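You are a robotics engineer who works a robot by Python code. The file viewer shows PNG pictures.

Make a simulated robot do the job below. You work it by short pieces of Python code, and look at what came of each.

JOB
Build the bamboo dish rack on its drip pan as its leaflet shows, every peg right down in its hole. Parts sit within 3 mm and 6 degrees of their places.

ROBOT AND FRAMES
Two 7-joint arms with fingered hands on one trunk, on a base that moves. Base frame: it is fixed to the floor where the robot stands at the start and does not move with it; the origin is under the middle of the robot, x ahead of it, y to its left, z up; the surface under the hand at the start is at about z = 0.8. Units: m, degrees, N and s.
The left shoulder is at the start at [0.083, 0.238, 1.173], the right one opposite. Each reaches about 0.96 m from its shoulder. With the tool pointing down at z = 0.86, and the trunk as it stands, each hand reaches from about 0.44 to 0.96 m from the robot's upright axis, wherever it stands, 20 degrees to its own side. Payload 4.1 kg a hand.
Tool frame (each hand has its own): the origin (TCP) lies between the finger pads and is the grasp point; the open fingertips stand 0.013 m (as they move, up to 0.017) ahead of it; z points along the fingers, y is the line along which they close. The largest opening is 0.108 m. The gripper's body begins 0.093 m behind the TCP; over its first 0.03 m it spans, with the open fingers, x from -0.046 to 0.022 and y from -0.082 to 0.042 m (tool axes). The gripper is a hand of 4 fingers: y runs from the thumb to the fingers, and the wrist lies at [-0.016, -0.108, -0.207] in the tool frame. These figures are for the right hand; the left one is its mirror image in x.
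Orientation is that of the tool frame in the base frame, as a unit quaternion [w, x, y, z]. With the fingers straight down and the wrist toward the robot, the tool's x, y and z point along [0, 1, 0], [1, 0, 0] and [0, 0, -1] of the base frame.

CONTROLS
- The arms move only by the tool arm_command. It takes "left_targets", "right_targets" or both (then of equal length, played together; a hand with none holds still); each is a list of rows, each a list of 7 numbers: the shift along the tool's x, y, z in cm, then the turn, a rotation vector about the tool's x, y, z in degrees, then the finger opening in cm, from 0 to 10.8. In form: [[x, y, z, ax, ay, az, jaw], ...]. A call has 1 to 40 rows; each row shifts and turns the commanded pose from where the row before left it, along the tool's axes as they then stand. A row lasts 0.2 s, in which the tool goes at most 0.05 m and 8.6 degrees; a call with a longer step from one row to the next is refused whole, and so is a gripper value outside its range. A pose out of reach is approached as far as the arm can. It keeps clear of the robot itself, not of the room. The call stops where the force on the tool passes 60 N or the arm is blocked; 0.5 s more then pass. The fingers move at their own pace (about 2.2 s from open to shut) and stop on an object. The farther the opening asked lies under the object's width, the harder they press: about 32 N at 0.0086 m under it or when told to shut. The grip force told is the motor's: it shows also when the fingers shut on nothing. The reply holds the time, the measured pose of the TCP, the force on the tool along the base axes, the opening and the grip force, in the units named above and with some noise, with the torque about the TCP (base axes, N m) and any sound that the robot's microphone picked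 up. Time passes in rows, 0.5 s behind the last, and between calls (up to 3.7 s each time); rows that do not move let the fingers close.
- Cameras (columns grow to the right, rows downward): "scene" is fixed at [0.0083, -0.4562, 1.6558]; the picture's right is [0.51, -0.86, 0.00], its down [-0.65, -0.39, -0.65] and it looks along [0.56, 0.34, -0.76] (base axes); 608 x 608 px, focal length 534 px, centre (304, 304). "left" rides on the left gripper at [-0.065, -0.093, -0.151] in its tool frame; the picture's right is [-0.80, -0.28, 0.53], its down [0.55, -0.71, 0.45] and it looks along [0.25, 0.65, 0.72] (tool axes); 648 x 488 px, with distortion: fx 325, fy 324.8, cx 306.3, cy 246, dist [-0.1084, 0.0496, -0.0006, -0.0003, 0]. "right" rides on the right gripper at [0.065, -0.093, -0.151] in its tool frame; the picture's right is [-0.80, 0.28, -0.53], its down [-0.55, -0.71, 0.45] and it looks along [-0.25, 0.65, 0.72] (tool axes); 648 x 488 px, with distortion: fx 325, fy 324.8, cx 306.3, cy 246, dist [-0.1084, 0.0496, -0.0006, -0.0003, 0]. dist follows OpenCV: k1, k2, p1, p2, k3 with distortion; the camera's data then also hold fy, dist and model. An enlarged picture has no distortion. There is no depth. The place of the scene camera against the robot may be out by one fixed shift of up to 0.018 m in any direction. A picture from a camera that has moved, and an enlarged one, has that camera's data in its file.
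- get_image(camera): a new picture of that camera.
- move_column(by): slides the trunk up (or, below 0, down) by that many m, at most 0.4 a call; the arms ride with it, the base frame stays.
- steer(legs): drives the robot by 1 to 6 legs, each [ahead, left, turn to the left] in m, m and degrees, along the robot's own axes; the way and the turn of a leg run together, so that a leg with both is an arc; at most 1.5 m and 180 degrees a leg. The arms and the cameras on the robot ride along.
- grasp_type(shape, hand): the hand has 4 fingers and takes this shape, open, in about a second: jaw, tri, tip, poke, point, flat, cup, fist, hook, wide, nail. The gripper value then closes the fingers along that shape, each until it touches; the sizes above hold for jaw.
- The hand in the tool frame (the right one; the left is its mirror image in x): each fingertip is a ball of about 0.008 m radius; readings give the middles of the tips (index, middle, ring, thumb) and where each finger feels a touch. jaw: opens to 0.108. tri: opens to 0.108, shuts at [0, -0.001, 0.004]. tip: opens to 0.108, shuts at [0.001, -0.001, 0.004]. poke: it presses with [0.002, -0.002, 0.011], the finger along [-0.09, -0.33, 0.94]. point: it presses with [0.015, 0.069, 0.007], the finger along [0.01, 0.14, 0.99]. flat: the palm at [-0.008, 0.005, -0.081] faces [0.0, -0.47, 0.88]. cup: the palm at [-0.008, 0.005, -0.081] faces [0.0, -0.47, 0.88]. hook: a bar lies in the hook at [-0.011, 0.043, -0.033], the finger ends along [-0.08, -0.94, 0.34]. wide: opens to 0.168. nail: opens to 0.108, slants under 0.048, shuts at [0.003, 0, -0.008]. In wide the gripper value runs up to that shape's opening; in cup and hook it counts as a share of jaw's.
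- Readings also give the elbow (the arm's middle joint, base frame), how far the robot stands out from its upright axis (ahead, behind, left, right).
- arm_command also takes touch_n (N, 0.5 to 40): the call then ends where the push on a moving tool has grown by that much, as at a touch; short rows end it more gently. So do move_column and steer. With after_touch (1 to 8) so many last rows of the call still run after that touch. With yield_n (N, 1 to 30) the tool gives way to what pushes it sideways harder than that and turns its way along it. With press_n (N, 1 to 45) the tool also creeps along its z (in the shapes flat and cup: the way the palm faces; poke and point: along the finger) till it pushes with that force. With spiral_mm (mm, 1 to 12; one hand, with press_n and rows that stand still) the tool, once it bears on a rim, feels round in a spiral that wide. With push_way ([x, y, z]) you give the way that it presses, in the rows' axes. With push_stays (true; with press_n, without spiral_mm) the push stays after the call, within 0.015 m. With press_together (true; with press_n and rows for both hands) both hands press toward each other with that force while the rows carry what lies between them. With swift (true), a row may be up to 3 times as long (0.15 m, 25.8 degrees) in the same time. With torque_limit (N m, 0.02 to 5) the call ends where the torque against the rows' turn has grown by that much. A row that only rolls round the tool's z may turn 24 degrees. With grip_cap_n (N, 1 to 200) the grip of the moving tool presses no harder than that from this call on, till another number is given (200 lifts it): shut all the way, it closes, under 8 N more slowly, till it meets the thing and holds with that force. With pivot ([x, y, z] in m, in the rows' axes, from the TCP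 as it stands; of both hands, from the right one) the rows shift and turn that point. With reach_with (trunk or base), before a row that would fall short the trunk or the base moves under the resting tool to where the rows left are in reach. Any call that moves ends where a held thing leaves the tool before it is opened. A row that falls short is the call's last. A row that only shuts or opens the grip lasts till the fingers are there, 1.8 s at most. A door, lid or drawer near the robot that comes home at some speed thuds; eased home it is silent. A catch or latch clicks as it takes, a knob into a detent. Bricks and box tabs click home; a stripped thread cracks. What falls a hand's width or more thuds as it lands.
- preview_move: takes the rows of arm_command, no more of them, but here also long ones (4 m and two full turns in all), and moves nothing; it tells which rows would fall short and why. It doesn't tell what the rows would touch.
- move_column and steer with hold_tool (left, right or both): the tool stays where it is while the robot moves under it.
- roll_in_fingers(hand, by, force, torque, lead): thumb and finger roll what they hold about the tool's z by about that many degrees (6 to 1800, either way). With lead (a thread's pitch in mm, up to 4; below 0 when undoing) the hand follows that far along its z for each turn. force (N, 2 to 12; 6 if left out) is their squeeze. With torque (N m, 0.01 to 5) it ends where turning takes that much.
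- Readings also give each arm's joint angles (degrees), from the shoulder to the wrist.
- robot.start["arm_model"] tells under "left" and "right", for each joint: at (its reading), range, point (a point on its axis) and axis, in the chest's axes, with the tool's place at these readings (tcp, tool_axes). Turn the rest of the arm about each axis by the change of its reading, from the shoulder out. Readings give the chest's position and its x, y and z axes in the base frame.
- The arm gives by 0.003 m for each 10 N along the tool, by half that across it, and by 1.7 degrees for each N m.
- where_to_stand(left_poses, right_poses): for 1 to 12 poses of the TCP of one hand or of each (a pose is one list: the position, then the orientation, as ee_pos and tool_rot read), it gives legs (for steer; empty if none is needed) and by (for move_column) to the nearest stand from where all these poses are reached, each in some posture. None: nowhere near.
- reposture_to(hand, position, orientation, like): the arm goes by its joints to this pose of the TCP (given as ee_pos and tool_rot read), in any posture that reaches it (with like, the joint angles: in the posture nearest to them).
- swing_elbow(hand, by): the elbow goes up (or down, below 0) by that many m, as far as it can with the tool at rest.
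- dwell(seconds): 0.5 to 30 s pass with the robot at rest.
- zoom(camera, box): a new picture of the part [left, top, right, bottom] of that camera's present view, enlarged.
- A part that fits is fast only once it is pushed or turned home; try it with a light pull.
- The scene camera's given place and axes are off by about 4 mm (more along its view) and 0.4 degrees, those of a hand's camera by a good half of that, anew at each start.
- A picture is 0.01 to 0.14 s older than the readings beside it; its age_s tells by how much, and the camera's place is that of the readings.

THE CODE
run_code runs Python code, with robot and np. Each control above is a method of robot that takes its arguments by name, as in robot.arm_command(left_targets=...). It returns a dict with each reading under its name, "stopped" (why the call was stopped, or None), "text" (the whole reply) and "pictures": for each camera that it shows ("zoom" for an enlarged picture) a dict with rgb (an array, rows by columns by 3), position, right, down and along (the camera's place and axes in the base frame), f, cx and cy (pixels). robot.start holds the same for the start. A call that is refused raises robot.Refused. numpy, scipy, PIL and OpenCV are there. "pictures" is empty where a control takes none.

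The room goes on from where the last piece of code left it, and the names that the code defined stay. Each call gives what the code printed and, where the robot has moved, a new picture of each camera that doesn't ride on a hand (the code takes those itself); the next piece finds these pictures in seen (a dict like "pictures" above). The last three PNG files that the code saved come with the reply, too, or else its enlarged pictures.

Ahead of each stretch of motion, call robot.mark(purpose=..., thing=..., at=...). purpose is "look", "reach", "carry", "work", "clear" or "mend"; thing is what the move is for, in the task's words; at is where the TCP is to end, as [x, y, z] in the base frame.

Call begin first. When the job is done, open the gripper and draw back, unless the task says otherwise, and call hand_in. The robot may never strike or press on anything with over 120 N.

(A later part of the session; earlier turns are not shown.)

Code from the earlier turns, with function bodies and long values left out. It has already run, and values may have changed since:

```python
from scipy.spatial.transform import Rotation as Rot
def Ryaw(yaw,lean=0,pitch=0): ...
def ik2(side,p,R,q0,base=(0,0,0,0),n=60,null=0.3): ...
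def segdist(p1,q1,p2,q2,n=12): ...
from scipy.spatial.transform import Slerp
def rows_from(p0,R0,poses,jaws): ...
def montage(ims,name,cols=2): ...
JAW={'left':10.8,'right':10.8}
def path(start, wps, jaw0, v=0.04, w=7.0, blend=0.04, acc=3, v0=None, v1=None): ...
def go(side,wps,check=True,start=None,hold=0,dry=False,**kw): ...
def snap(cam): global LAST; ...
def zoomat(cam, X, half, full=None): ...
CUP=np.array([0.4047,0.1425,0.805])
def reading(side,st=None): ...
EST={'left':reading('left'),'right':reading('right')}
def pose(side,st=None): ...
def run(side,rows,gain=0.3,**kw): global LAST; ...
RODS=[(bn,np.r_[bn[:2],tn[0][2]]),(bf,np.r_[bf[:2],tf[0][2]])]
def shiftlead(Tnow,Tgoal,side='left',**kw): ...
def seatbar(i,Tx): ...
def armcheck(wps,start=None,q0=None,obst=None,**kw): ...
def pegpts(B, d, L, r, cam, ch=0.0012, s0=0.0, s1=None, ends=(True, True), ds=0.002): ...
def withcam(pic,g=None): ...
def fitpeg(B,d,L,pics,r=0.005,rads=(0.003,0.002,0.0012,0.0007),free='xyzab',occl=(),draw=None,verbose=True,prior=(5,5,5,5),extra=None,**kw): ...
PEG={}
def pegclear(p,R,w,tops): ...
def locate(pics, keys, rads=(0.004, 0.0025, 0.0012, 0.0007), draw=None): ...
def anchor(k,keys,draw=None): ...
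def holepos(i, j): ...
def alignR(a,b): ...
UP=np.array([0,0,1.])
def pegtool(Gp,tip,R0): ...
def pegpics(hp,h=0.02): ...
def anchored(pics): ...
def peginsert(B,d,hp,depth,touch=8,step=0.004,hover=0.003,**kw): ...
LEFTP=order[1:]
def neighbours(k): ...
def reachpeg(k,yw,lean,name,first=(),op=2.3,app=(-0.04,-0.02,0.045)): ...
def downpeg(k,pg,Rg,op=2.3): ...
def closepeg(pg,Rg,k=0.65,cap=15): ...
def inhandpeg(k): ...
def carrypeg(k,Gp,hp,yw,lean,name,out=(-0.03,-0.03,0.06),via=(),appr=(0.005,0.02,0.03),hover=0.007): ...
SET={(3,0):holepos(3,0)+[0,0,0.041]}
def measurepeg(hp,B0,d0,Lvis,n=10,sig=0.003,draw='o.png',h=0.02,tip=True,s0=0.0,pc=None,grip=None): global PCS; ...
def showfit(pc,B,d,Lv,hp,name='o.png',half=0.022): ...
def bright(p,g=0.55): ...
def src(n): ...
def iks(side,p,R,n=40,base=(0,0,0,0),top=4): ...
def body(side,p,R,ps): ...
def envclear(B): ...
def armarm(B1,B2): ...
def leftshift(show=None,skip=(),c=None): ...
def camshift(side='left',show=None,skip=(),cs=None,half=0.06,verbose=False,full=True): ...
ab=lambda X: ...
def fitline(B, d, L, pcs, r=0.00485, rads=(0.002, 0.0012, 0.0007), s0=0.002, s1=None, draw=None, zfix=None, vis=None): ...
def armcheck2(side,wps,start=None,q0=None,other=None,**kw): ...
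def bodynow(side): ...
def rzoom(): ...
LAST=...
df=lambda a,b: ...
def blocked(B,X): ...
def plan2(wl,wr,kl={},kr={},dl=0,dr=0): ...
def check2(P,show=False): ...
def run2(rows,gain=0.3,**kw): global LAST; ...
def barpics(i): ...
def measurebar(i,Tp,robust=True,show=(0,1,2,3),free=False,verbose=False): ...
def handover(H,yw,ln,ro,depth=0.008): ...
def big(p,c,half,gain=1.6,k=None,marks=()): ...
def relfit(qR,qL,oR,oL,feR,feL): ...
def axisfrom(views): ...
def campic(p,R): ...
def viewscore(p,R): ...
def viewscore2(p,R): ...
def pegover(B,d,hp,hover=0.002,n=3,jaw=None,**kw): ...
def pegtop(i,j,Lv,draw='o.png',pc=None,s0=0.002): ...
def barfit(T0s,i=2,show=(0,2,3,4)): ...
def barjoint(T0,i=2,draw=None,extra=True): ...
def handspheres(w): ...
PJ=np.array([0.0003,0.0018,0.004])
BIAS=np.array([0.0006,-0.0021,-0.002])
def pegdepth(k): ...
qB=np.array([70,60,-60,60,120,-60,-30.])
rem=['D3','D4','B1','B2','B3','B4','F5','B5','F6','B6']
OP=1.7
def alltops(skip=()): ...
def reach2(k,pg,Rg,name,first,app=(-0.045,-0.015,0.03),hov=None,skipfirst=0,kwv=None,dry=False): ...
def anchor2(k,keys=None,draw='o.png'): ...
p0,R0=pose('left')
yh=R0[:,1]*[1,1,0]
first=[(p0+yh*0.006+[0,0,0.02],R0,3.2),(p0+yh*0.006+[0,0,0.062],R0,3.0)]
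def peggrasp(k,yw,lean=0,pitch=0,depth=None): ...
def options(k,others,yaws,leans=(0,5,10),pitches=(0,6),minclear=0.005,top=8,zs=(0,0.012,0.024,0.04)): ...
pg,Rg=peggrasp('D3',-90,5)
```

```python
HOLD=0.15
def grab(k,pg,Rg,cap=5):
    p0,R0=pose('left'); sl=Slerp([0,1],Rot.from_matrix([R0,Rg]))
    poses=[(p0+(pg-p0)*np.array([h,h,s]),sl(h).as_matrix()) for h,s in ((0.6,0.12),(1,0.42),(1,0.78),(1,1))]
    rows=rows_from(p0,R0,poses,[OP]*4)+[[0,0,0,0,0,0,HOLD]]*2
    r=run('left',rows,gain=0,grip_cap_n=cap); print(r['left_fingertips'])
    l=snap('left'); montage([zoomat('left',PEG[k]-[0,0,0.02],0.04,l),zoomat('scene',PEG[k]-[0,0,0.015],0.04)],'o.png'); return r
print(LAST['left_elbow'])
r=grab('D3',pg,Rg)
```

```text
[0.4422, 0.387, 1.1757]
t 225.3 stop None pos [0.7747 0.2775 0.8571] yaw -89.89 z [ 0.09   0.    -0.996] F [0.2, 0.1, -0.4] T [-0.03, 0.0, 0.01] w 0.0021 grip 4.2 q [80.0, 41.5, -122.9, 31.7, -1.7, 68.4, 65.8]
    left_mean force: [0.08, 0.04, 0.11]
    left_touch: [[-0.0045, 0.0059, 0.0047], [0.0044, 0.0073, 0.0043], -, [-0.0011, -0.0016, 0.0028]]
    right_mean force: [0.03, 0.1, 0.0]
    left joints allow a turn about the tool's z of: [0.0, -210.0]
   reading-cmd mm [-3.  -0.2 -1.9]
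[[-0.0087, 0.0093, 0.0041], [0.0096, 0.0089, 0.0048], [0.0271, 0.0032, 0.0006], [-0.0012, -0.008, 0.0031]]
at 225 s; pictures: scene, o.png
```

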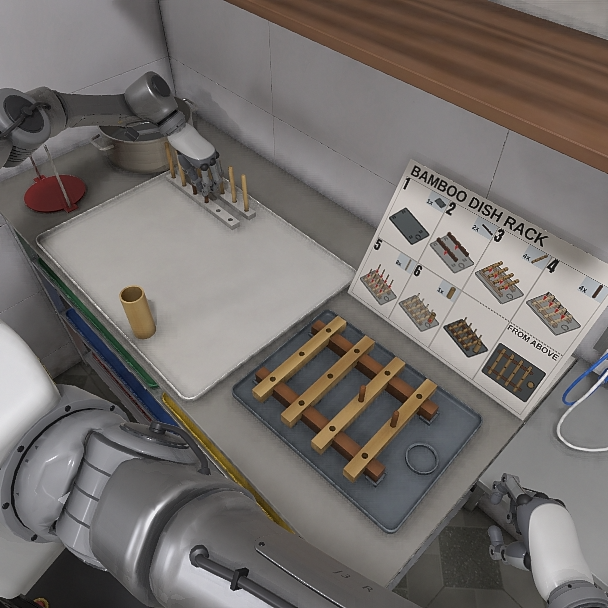

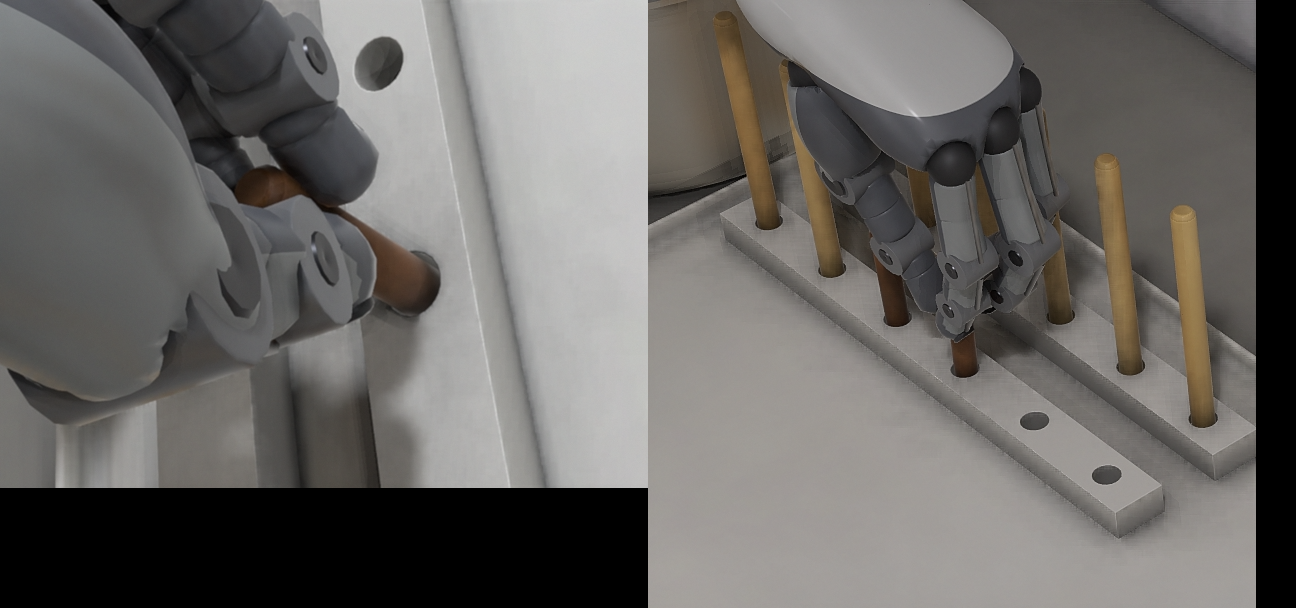

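```python
def nominalGp(k,R0):
    dt=R0.T@UP; dt=0.6*dt+0.4*np.array([0,0,-1.]); dt/=np.linalg.norm(dt); Lp=(0.059 if k[0]=='D' else 0.115)-pegdepth(k)
    return np.array([0,0.0028,0.004])-dt*Lp,dt
def carrywps(k,Gp,hp,R1,out=(-0.03,-0.025,0.06),via=(),appr=(0.005,0.02,0.03),hover=0.008):
    pH,RH=pegtool(Gp,hp+[0,0,hover],R1); p0,R0=pose('left')
    return [(p0+[0,0,0.036],R0,HOLD),(p0+np.array(out),R0,HOLD)]+list(via)+[(pH+np.array(appr),RH,HOLD),(pH,RH,HOLD)],dict(v=0.04,w=6,blend=[0.012,0.03]+[0.06]*len(via)+[0.03])
Gp=nominalGp('D3',pose('left')[1]); hp=holepos(1,0)
for yw in (-90,-70,-50,-30):
    wps,kw=carrywps('D3',Gp,hp,Ryaw(yw,0)); armcheck(wps,obst={'cup':(CUP,0.915,0.024)},**kw)
    poses,js=path(pose('left'),wps,HOLD,**kw); print(yw,robot.preview_move(left_targets=rows_from(*pose('left'),poses,js))['text'].split('\n')[0])
```

```text
20 rows; joint margin 25 end q [ 112.   14. -120.   88.  -26.   10.  134.] {'cup': 0.164, 'shelf': 0.12}
-90 every row is in reach
20 rows; joint margin 17 end q [ 123.    9. -129.   99.    0.   -8.  135.] {'cup': 0.159, 'shelf': 0.132}
-70 every row is in reach
20 rows; joint margin 10 end q [ 127.    6. -127.  107.   30.  -25.  128.] {'cup': 0.158, 'shelf': 0.134}
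-50 every row is in reach
20 rows; joint margin 5 end q [ 128.    3. -122.  109.   51.  -40.  129.] {'cup': 0.156, 'shelf': 0.134}
-30 every row is in reach
at 225 s; pictures: scene
```

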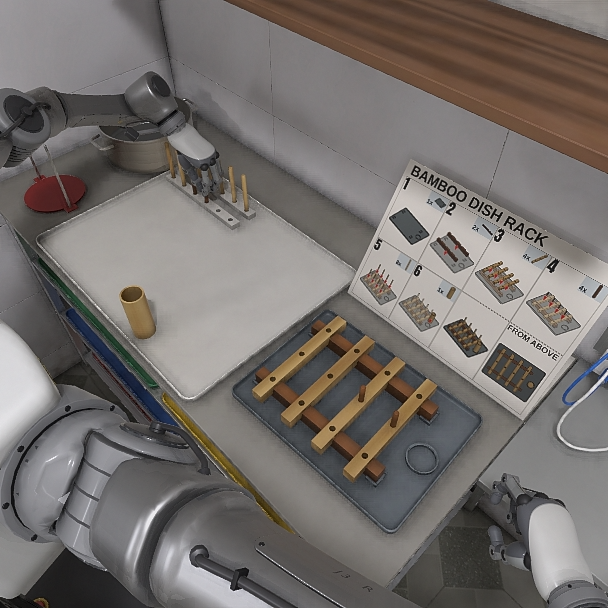

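```python
def carry2(k,Gp,ij,R1,name,**kw0):
    hp=holepos(*ij); wps,kw=carrywps(k,Gp,hp,R1,**kw0); poses,_=path(pose('left'),wps,HOLD,**kw); others=alltops([k])
    cl=min(pegclear(p,R,0.004,others) for p,R in poses)
    ct=min(segdist(p+R@Gp[0],p,np.r_[t[:2],0.8],t)-0.01 for p,R in poses for t in others); print('clear',round(cl,4),round(ct,4)); assert cl>0.003 and ct>0.012
    robot.mark(purpose='carry',thing=name,at=(wps[-1][0]-[0,0,0.008+(0.017 if k[0]=='D' else 0.026)]).tolist())
    r=go('left',wps,**kw); LEFTP.remove(k); print(r['left_fingertips']); return r
def seepeg(k,ij,Gp=None,B0=None,d0=None,sig=None):
    hp=holepos(*ij); short=k[0]=='D'; Lv=0.036 if short else 0.07
    if Gp is not None: p,R=pose('left'); B0,d0=p+R@Gp[0],R@Gp[1]
    B,d=measurepeg(hp,B0,d0,Lv,n=8,sig=sig or (0.0022 if short else 0.0035),h=0.02 if short else 0.03,draw=None,grip=0.05 if short else 0.1); showfit(PCS,B,d,Lv,hp,half=0.028)
    p,R=reading('left'); print('   in tool',(R.T@(B-p)*1e3).round(1),(R.T@d).round(3)); return B,d
r=carry2('D3',Gp,(1,0),Ryaw(-75,0),'third short dark peg, to the middle hole of the second crossbar')
B,d=seepeg('D3',(1,0),Gp)
```

```text
clear 0.0081 0.0345
t 229.8 stop None pos [ 0.4806 -0.2338  0.9024] yaw -74.71 z [ 0.053  0.013 -0.999] F [-0.1, 0.1, 0.9] T [0.0, 0.02, 0.03] w 0.0005 grip 3.5 q [119.9, 10.9, -127.3, 99.8, 4.2, -8.0, 123.7]
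    left_touch: [[-0.004, 0.005, 0.0043], [0.0048, 0.0064, 0.0041], -, [-0.0007, -0.0022, 0.0041]]
    left joints allow a turn about the tool's z of: [120.0, -20.0]
   reading-cmd mm [-1.1 -1.  -1.1]
   rows 20 err mm [-0.34 -0.29 -0.33] deg [-0.01 -0.04  0.09]
[[-0.0099, 0.0084, 0.0036], [0.0096, 0.0089, 0.0048], [0.0265, 0.0029, 0.0004], [-0.0012, -0.008, 0.0031]]
   cams {'L': [0.9, -1.3, 1.7], 'R': [0.5, 1.1, -0.4]}
peg [ 0.4841 -0.2345  0.8495] tilt [-0.34 -3.57] r 4.85 L 36.0 [(0, 35, 0.19), (1, 43, 0.11), (2, 36, 0.12)] 80
   tip - hole mm (a,b,z) [1.2  1.23 7.98] tilt (a,b) [ 0.41 -3.56] sup 6.67
   in tool [ 0.3  1.6 53. ] [ 0.032  0.06  -0.998]
at 230 s; pictures: scene, o.png
```

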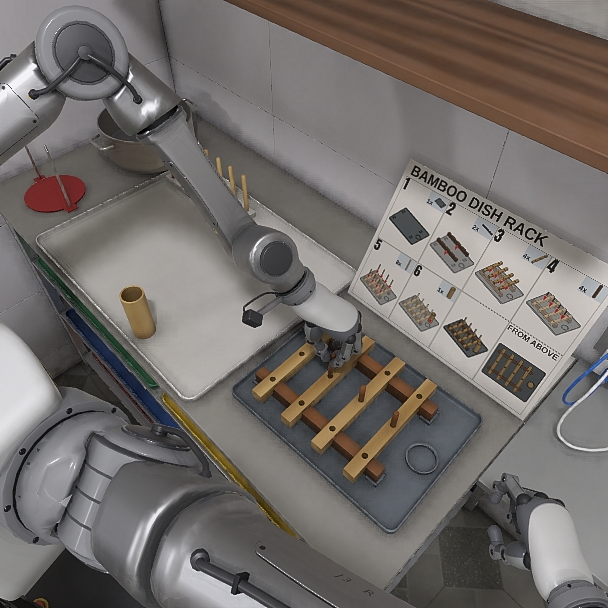

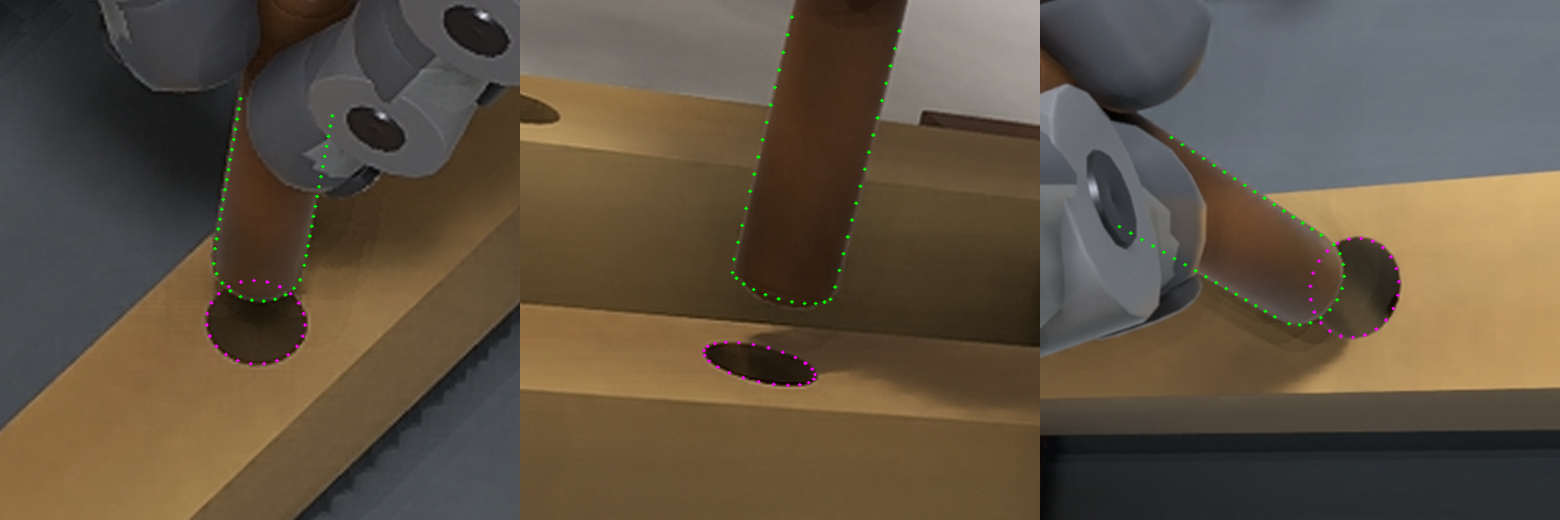

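```python
def pegin(B,d,ij,depth,touch=5,step=0.005,hover=0.003):
    hp=holepos(*ij); p0,R0=pose('left'); Gp=(R0.T@(B-p0),R0.T@d); p1,R1=pegtool(Gp,hp+[0,0,hover],R0); sl=Slerp([0,1],Rot.from_matrix([R0,R1]))
    ang=np.degrees(Rot.from_matrix(R1@R0.T).magnitude()); n=max(2,int(np.ceil(ang/2.5)),int(np.ceil(np.linalg.norm((B-hp)[:2])/0.003))); poses=[]
    for k in range(1,n+1):
        s=k/n; h=np.sin(s*np.pi/2); R=sl(h).as_matrix(); tip=B+(hp+[0,0,hover]-B)*np.array([h,h,s**1.5]); poses.append((tip-R@Gp[0],R))
    zs=[0.002,0.005]+list(np.linspace(0.005,depth+hover,int(np.ceil((depth+hover-0.005)/step))+1)[1:])
    poses+=[(p1-[0,0,z],R1) for z in zs]; z0=reading('left')[0][2]
    r=run('left',rows_from(p0,R0,poses,[HOLD]*len(poses)),gain=0,touch_n=touch); print(r['left_fingertips'])
    print('   tip depth by reading mm',round((z0-reading('left')[0][2]-(B-hp)[2])*1e3,1)); return r
r=pegin(B,d,(1,0),0.0178)
montage(pegpics(holepos(1,0))[:3],'o.png',cols=3)
```

```text
t 231.8 stop None pos [ 0.4792 -0.2318  0.8769] yaw -74.76 z [ 0.045 -0.048 -0.998] F [0.5, -0.3, 0.2] T [-0.01, -0.04, -0.01] w 0.0 grip 3.2 q [112.8, 12.4, -125.6, 99.3, -2.3, -11.5, 124.6]
    left_touch: [[-0.0038, 0.0053, 0.0041], [0.0042, 0.0061, 0.0035], -, [-0.0005, -0.0005, 0.003]]
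    left joints allow a turn about the tool's z of: [130.0, -30.0]
   reading-cmd mm [-1.1 -1.1 -0.3]
[[-0.0099, 0.0084, 0.0036], [0.0098, 0.0088, 0.004], [0.0265, 0.0029, 0.0004], [-0.0007, -0.0077, 0.004]]
   tip depth by reading mm 17.5
at 232 s; pictures: scene, o.png
```

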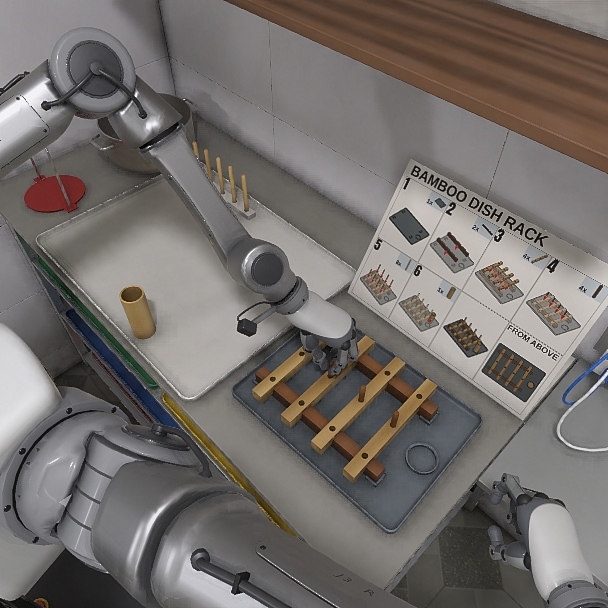

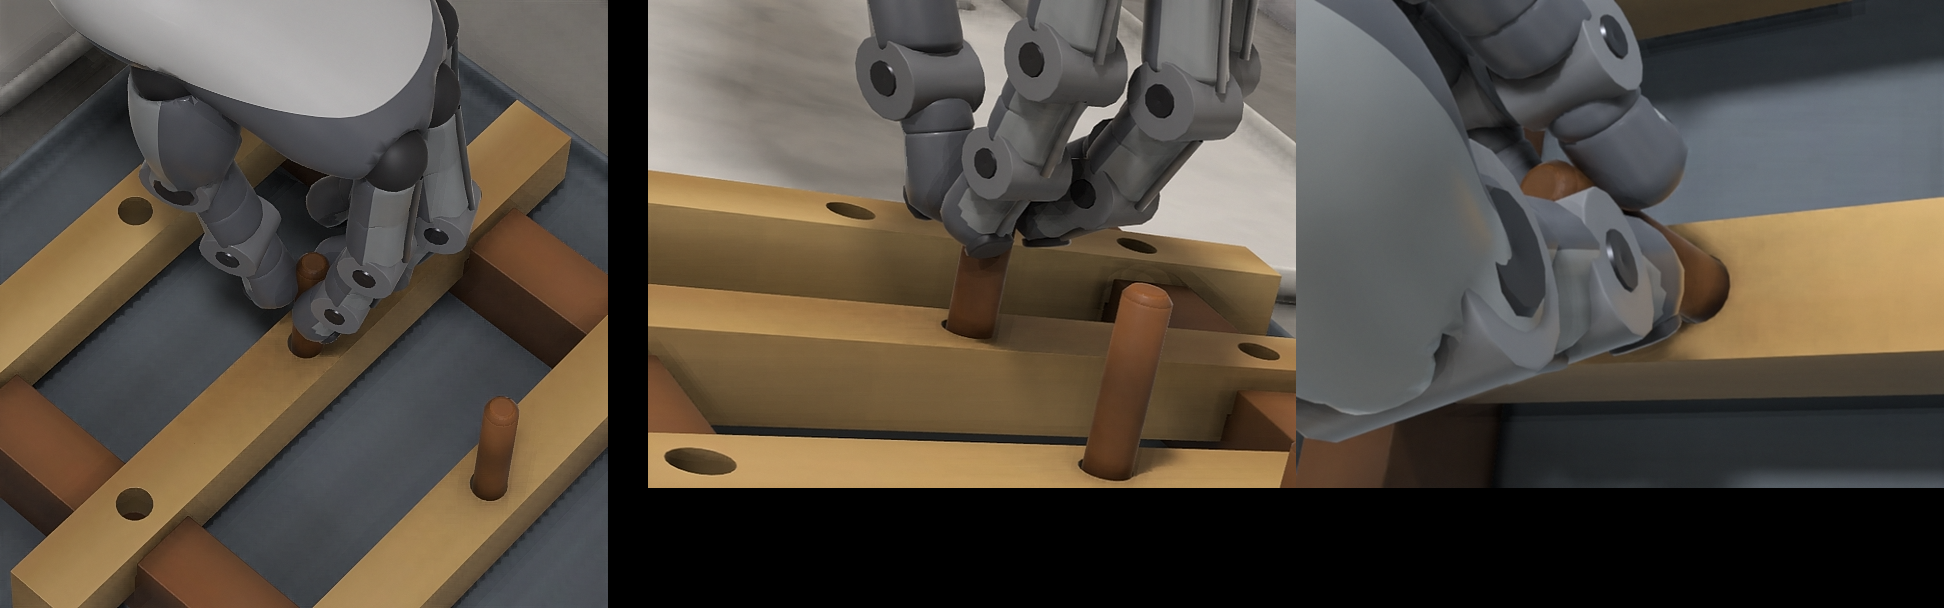

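```python
def letgo(k,ij,name,op=1.9):
    t=[x for x in (LAST.get('left_touch') or []) if x is not None]; assert len(t)>=3 and max(t[0][1],t[1][1])<0.0085
    robot.mark(purpose='clear',thing=name,at=(pose('left')[0]+[0,0,0.04]).tolist())
    r=run('left',[[0,0,0,0,0,0,op]],gain=0); assert not r.get('left_touch')
    top,L=pegtop(*ij,0.041 if k[0]=='D' else 0.089); SET[ij]=top; return L
L=letgo('D3',(1,0),'third short dark peg')
```

```text
t 232.8 stop None pos [ 0.4792 -0.2318  0.8769] yaw -74.88 z [ 0.047 -0.048 -0.998] F [-0.3, 0.0, 0.6] T [-0.04, -0.01, -0.03] w 0.0184 grip 0.2 q [112.8, 12.4, -125.6, 99.3, -2.3, -11.6, 124.6]
    left_mean force: [0.14, -0.02, 0.42]
    right_mean force: [0.09, 0.02, -0.08]
    left joints allow a turn about the tool's z of: [130.0, -30.0]
   reading-cmd mm [-1.1 -1.1 -0.3]
   cams {'L': [-0.7, -0.6, 2.1], 'R': [0.5, 1.1, -0.5]}
peg [ 0.4829 -0.2353  0.8415] tilt [0.49 0.17] r 4.85 L 41.4 [(0, 49, 0.09), (1, 34, 0.07), (2, 42, 0.04)] 104
at 233 s; pictures: scene, o.png
```

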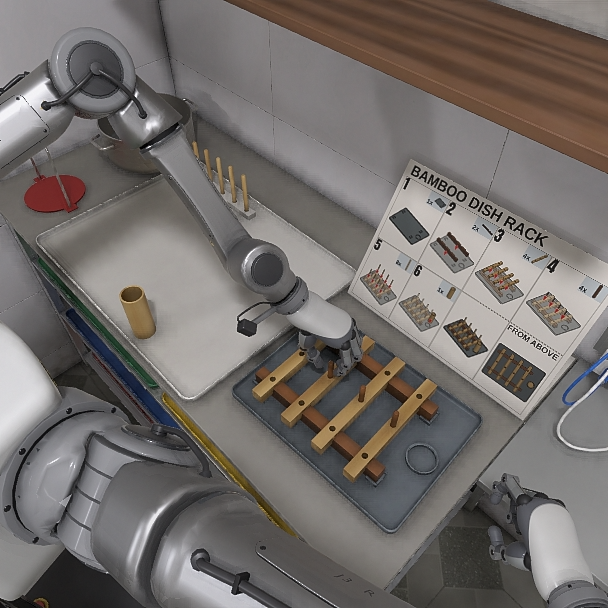

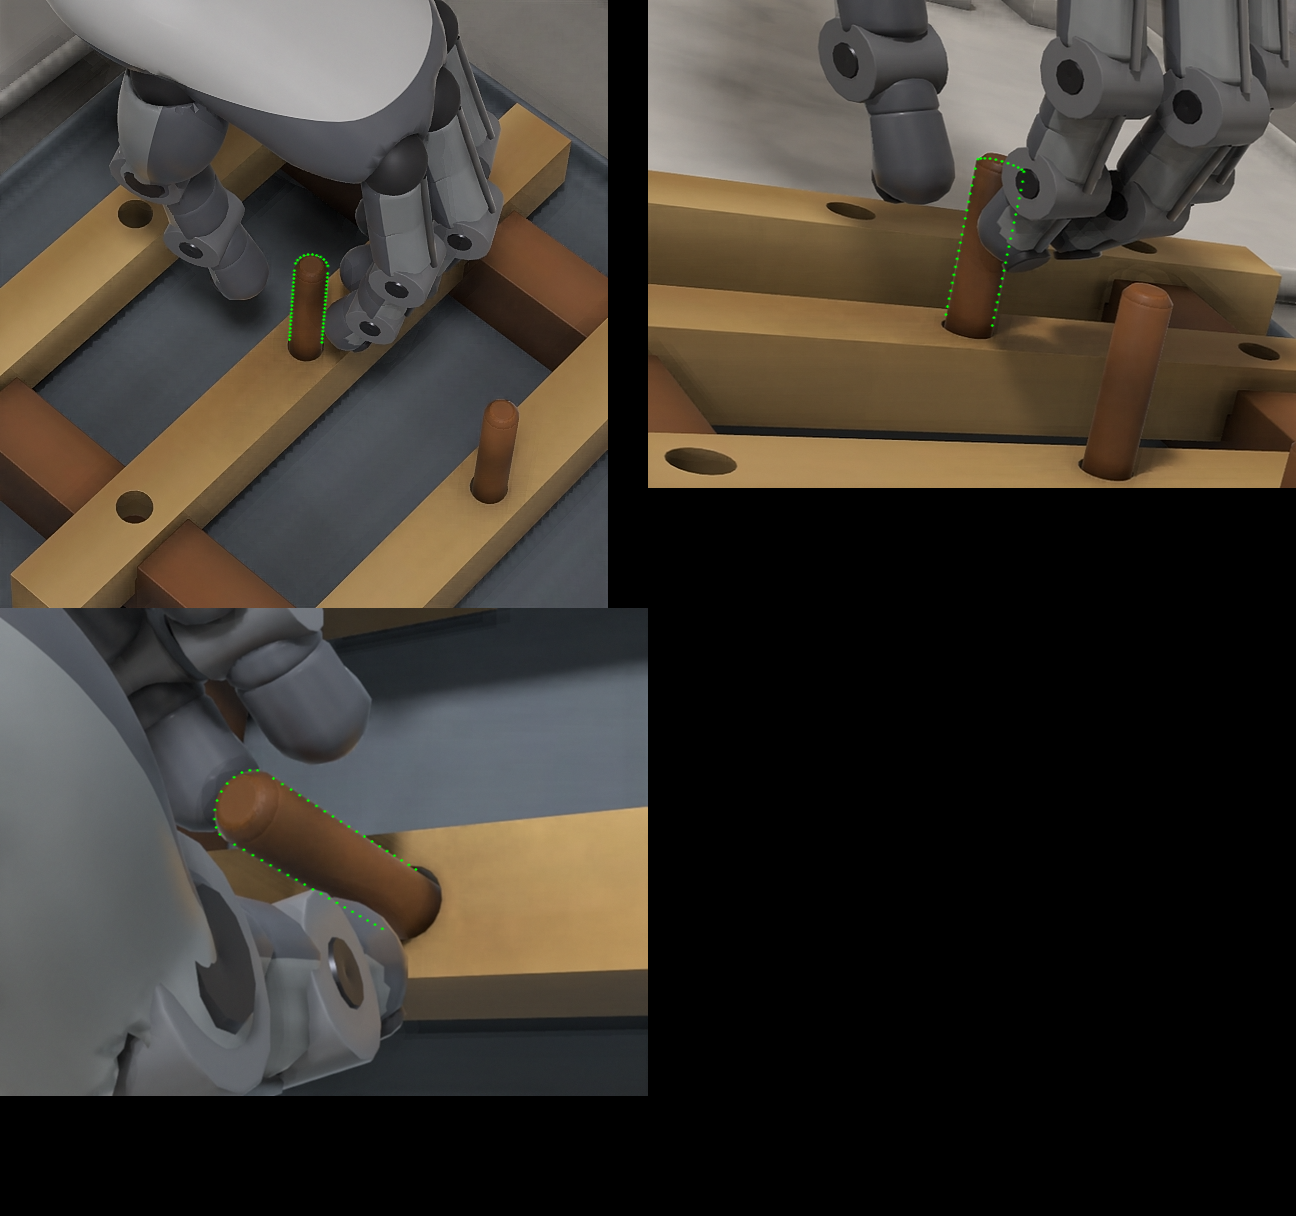

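```python
def rise(h=0.045): 
    p0,R0=pose('left'); return [(p0+[0,0,h],R0,1.9)]
pg,Rg=peggrasp('D4',-85,9,3)
reach2('D4',pg,Rg,'fourth short dark peg',rise(),app=(-0.05,-0.012,0.02),skipfirst=2,kwv=dict(v=0.04,w=6.5,blend=[0.018,0.04]))
anchor2('D4'); print(LAST['left_fingertips'])
```

```text
clear [  1.  11.  27.  41.  72. 105. 141. 176. 212. 218. 183. 150. 119.  93.  73.  66.  58.  45.  22.  13.   8.]
21 rows; joint margin 19 end q [  79.   46. -110.   31.  -16.   67.   71.] {'cup': 0.136, 'rod': 0.136, 'pot': 0.072, 'shelf': 0.139}
t 237.5 stop None pos [0.7889 0.3213 0.8815] yaw -84.49 z [ 0.147  0.065 -0.987] F [-0.2, -0.2, -0.1] T [-0.01, 0.02, 0.0] w 0.0175 grip 0.1 q [81.4, 46.7, -119.4, 34.8, -7.5, 63.7, 69.1]
    left joints allow a turn about the tool's z of: [10.0, -210.0]
   reading-cmd mm [-0.  -0.6 -1.5]
   rows 21 err mm [-0.01 -0.18 -0.45] deg [-0.02  0.08  0.02]
camera shift mm [ 2.   -0.89 -0.44] n 440 med 0.14
true - read [2.1 1.1 1.7] true - est [2.1 0.7 0.7]
[[-0.0083, 0.0164, 0.0041], [0.01, 0.0168, 0.0037], [0.0276, 0.0175, 0.0004], [0.0004, -0.0169, 0.0026]]
at 237 s; pictures: scene, o.png
```

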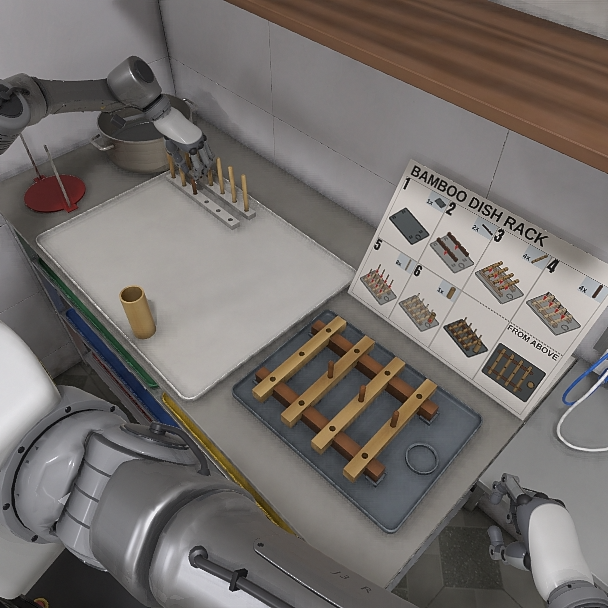

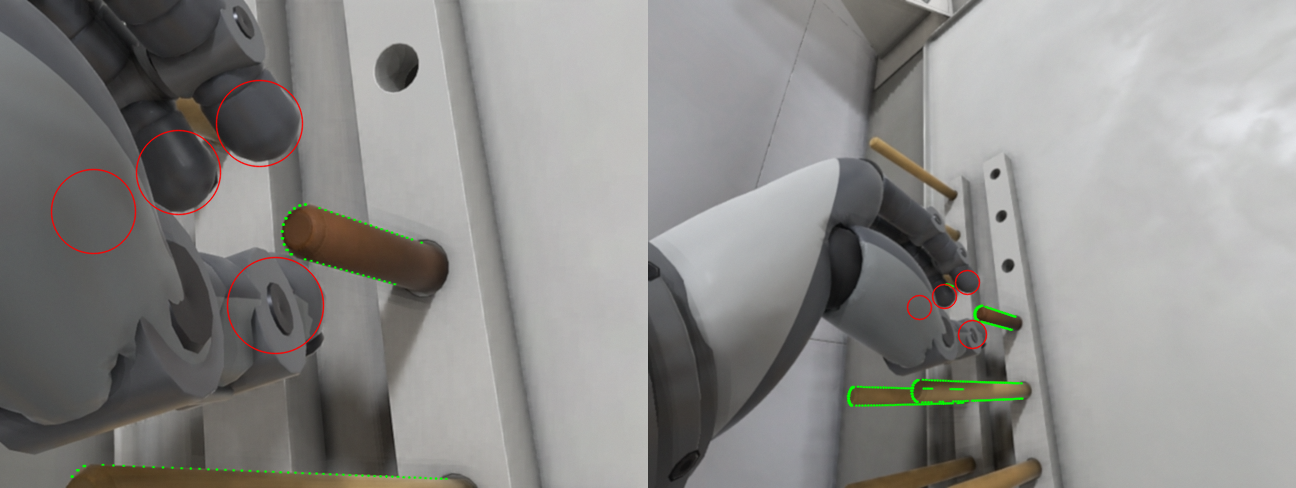

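```python
PJ=np.array([0.0,0.0024,0.004]); pg,Rg=peggrasp('D4',-85,9,3)
r=grab('D4',pg,Rg)
```

```text
t 240.3 stop None pos [0.7867 0.3231 0.8574] yaw -84.49 z [ 0.147  0.065 -0.987] F [-0.4, -0.3, 0.6] T [-0.02, -0.01, 0.03] w 0.0 grip 3.9 q [79.1, 45.6, -118.8, 33.6, -7.2, 62.7, 67.7]
    left_mean force: [0.0, -0.33, -0.06]
    left_touch: [[-0.0039, 0.0028, 0.0047], [0.0052, 0.0038, 0.0044], -, [0.0001, -0.0036, 0.0028]]
    right_mean force: [0.09, -0.11, 0.51]
    left joints allow a turn about the tool's z of: [10.0, -210.0]
   reading-cmd mm [-2.5  0.6 -1.7]
[[-0.0092, 0.0052, 0.005], [0.0099, 0.0075, 0.0056], [0.0272, 0.0008, 0.0003], [-0.0013, -0.0111, 0.0027]]
at 240 s; pictures: scene, o.png
```

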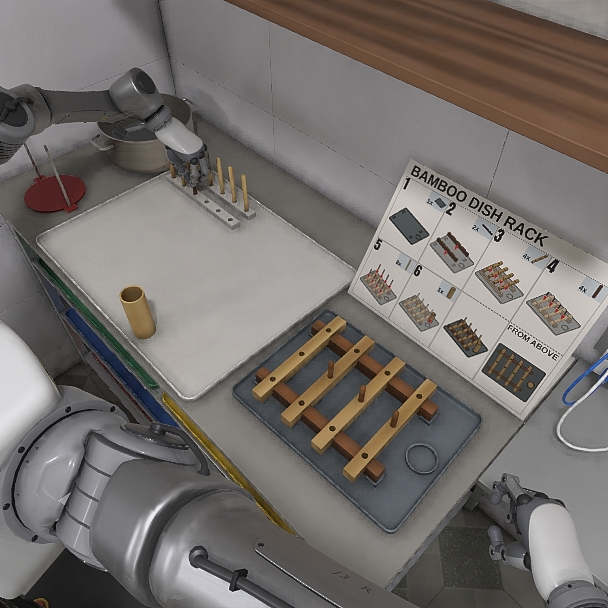

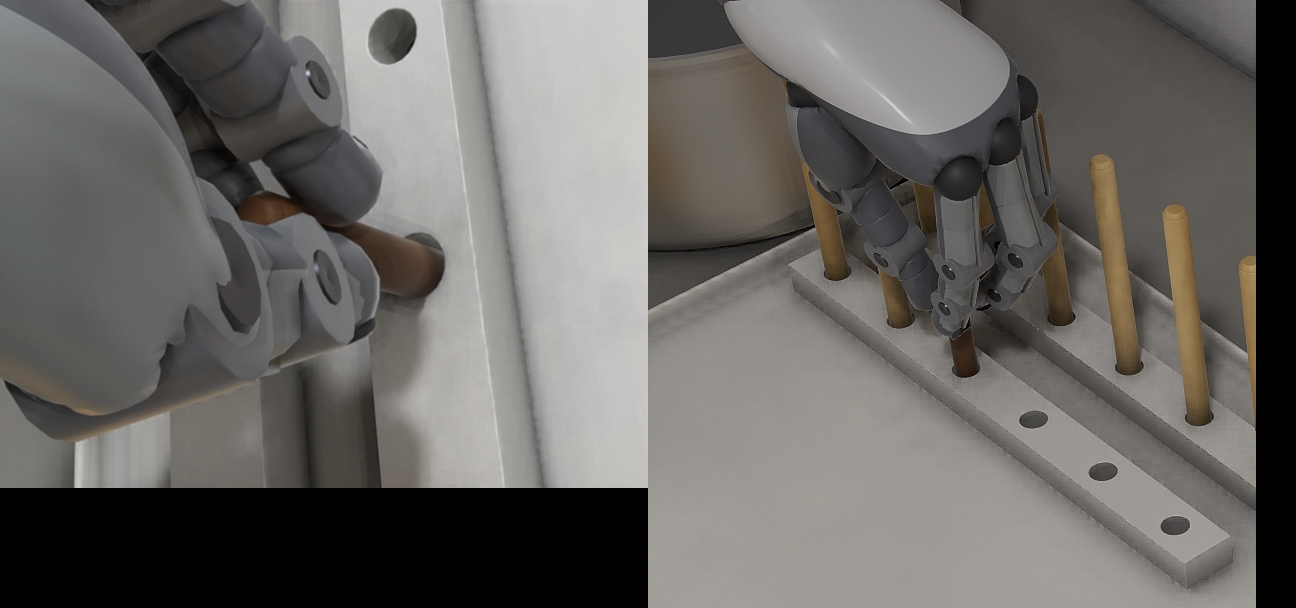

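```python
def nominalGp(k,R0,ky=0.04):
    u=R0.T@UP; dt=np.array([-0.0+0.5*u[0],0.5*u[1]+ky,-1.]); dt/=np.linalg.norm(dt); Lp=(0.059 if k[0]=='D' else 0.115)-pegdepth(k)
    t=[x for x in LAST['left_touch'] if x is not None]; y=(t[0][1]+t[1][1])/4+t[-1][1]/2+0.0006
    return np.array([0,y,0.004])-dt*Lp,dt
Gp=nominalGp('D4',pose('left')[1]); print(Gp)
r=carry2('D4',Gp,(0,0),Ryaw(-70,0),'fourth short dark peg, to the middle hole of the first crossbar',out=(-0.035,-0.025,0.06))
B,d=seepeg('D4',(0,0),Gp)
```

```text
(array([-0.0039, -0.0003,  0.0538]), array([ 0.078 ,  0.0141, -0.9969]))
clear 0.0077 0.0298
t 244.6 stop None pos [ 0.4938 -0.1694  0.9049] yaw -70.32 z [ 0.081  0.012 -0.997] F [-0.2, -0.2, 0.3] T [-0.02, -0.01, -0.01] w 0.0 grip 4.9 q [119.9, 18.6, -130.6, 108.0, -2.6, -13.6, 128.1]
    left_touch: [[-0.004, 0.0028, 0.0052], [0.0054, 0.0048, 0.0043], -, [0.0002, -0.0029, 0.0027]]
    left joints allow a turn about the tool's z of: [180.0, -30.0]
   reading-cmd mm [-3.2 -3.   1.4]
   rows 19 err mm [-0.96 -0.89  0.43] deg [-0.02 -0.05 -0.09]
[[-0.0092, 0.0052, 0.005], [0.0084, 0.0076, 0.0046], [0.0272, 0.0008, 0.0003], [-0.0013, -0.0099, 0.0032]]
   cams {'L': [-0.4, -0.8, 1.8], 'R': [0.5, 1.1, -0.5]}
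peg [ 0.499  -0.1697  0.8513] tilt [-1.6  -0.72] r 4.85 L 36.0 [(0, 31, 0.15), (1, 43, 0.02), (2, 36, 0.07)] 84
   tip - hole mm (a,b,z) [ 2.1  -2.5   9.76] tilt (a,b) [-1.41 -1.04] sup 6.62
   in tool [ 0.5  1.1 53.9] [ 0.05   0.018 -0.999]
at 245 s; pictures: scene, o.png
```

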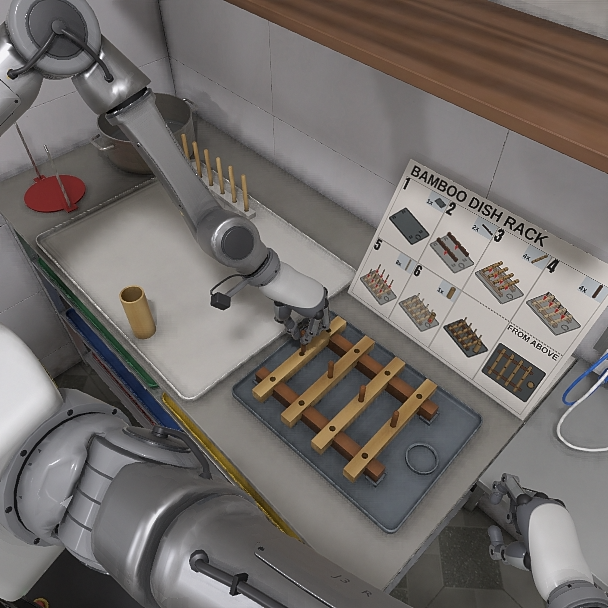

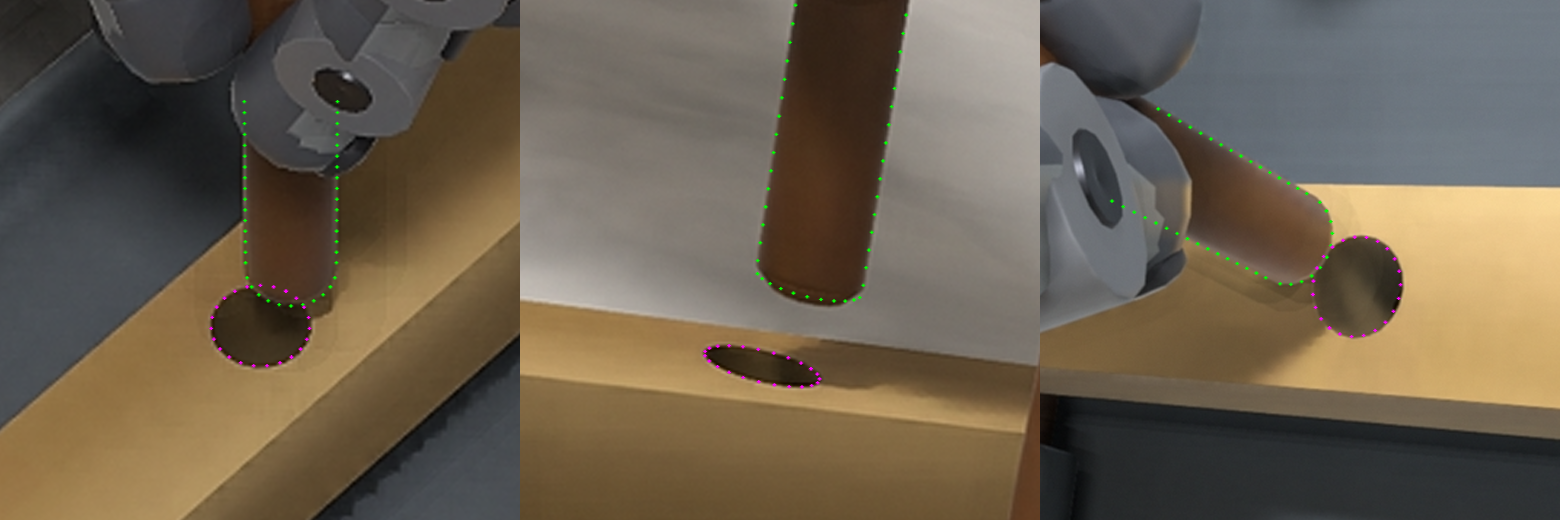

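```python
def twostage(k,ij,B,d,depth,hover=0.0045,tol=0.0018):
    hp=holepos(*ij); pegover(B,d,hp,hover,jaw=HOLD)
    B,d=seepeg(k,ij,B0=hp+[0,0,hover],d0=UP,sig=0.0013)
    if np.linalg.norm((B-hp)[:2])<tol and abs((B-hp)[2]-hover)<0.0025:
        r=pegin(B,d,ij,depth,hover=0.002); montage(pegpics(hp)[:3],'o2.png',cols=3); return B,d,r
    return B,d,None
B,d,r=twostage('D4',(0,0),B,d,0.0178)
```

```text
t 245.7 stop None pos [ 0.4947 -0.1662  0.8987] yaw -69.86 z [ 0.053 -0.001 -0.999] F [-0.3, -0.1, 0.0] T [0.03, 0.02, 0.0] w 0.0 grip 5.3 q [117.9, 19.6, -130.0, 107.6, -3.1, -12.9, 127.8]
    left_touch: [[-0.0033, 0.0031, 0.0055], [0.0049, 0.004, 0.0038], -, [0.0001, -0.0034, 0.0028]]
    left joints allow a turn about the tool's z of: [200.0, -30.0]
   reading-cmd mm [-1.3 -2.4  0. ]
   cams {'L': [-0.3, 0.8, 3.3], 'R': [0.4, 1.1, -0.6]}
peg [ 0.4977 -0.1669  0.8458] tilt [ 0.13 -0.84] r 4.85 L 36.0 [(0, 33, 0.13), (1, 43, 0.02), (2, 36, 0.09)] 92
   tip - hole mm (a,b,z) [ 0.25 -0.06  4.3 ] tilt (a,b) [ 0.31 -0.79] sup 6.65
   in tool [-0.1  0.7 53. ] [ 0.047  0.033 -0.998]
t 247.6 stop None pos [ 0.4935 -0.163   0.8763] yaw -69.87 z [ 0.051 -0.011 -0.999] F [0.5, -0.6, 2.0] T [0.0, 0.0, 0.01] w 0.0007 grip 4.8 q [114.3, 18.8, -130.3, 106.3, -6.5, -14.7, 129.0]
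    left_touch: [[-0.0035, 0.0025, 0.005], [0.0046, 0.005, 0.004], -, [-0.0004, -0.0036, 0.0027]]
    left joints allow a turn about the tool's z of: [210.0, -40.0]
   reading-cmd mm [-2.1 -0.1 -0.2]
[[-0.0092, 0.0052, 0.005], [0.0095, 0.0077, 0.0036], [0.0272, 0.0008, 0.0003], [-0.0013, -0.0099, 0.0032]]
   tip depth by reading mm 18.1
at 248 s; pictures: scene, o.png, o2.png
```

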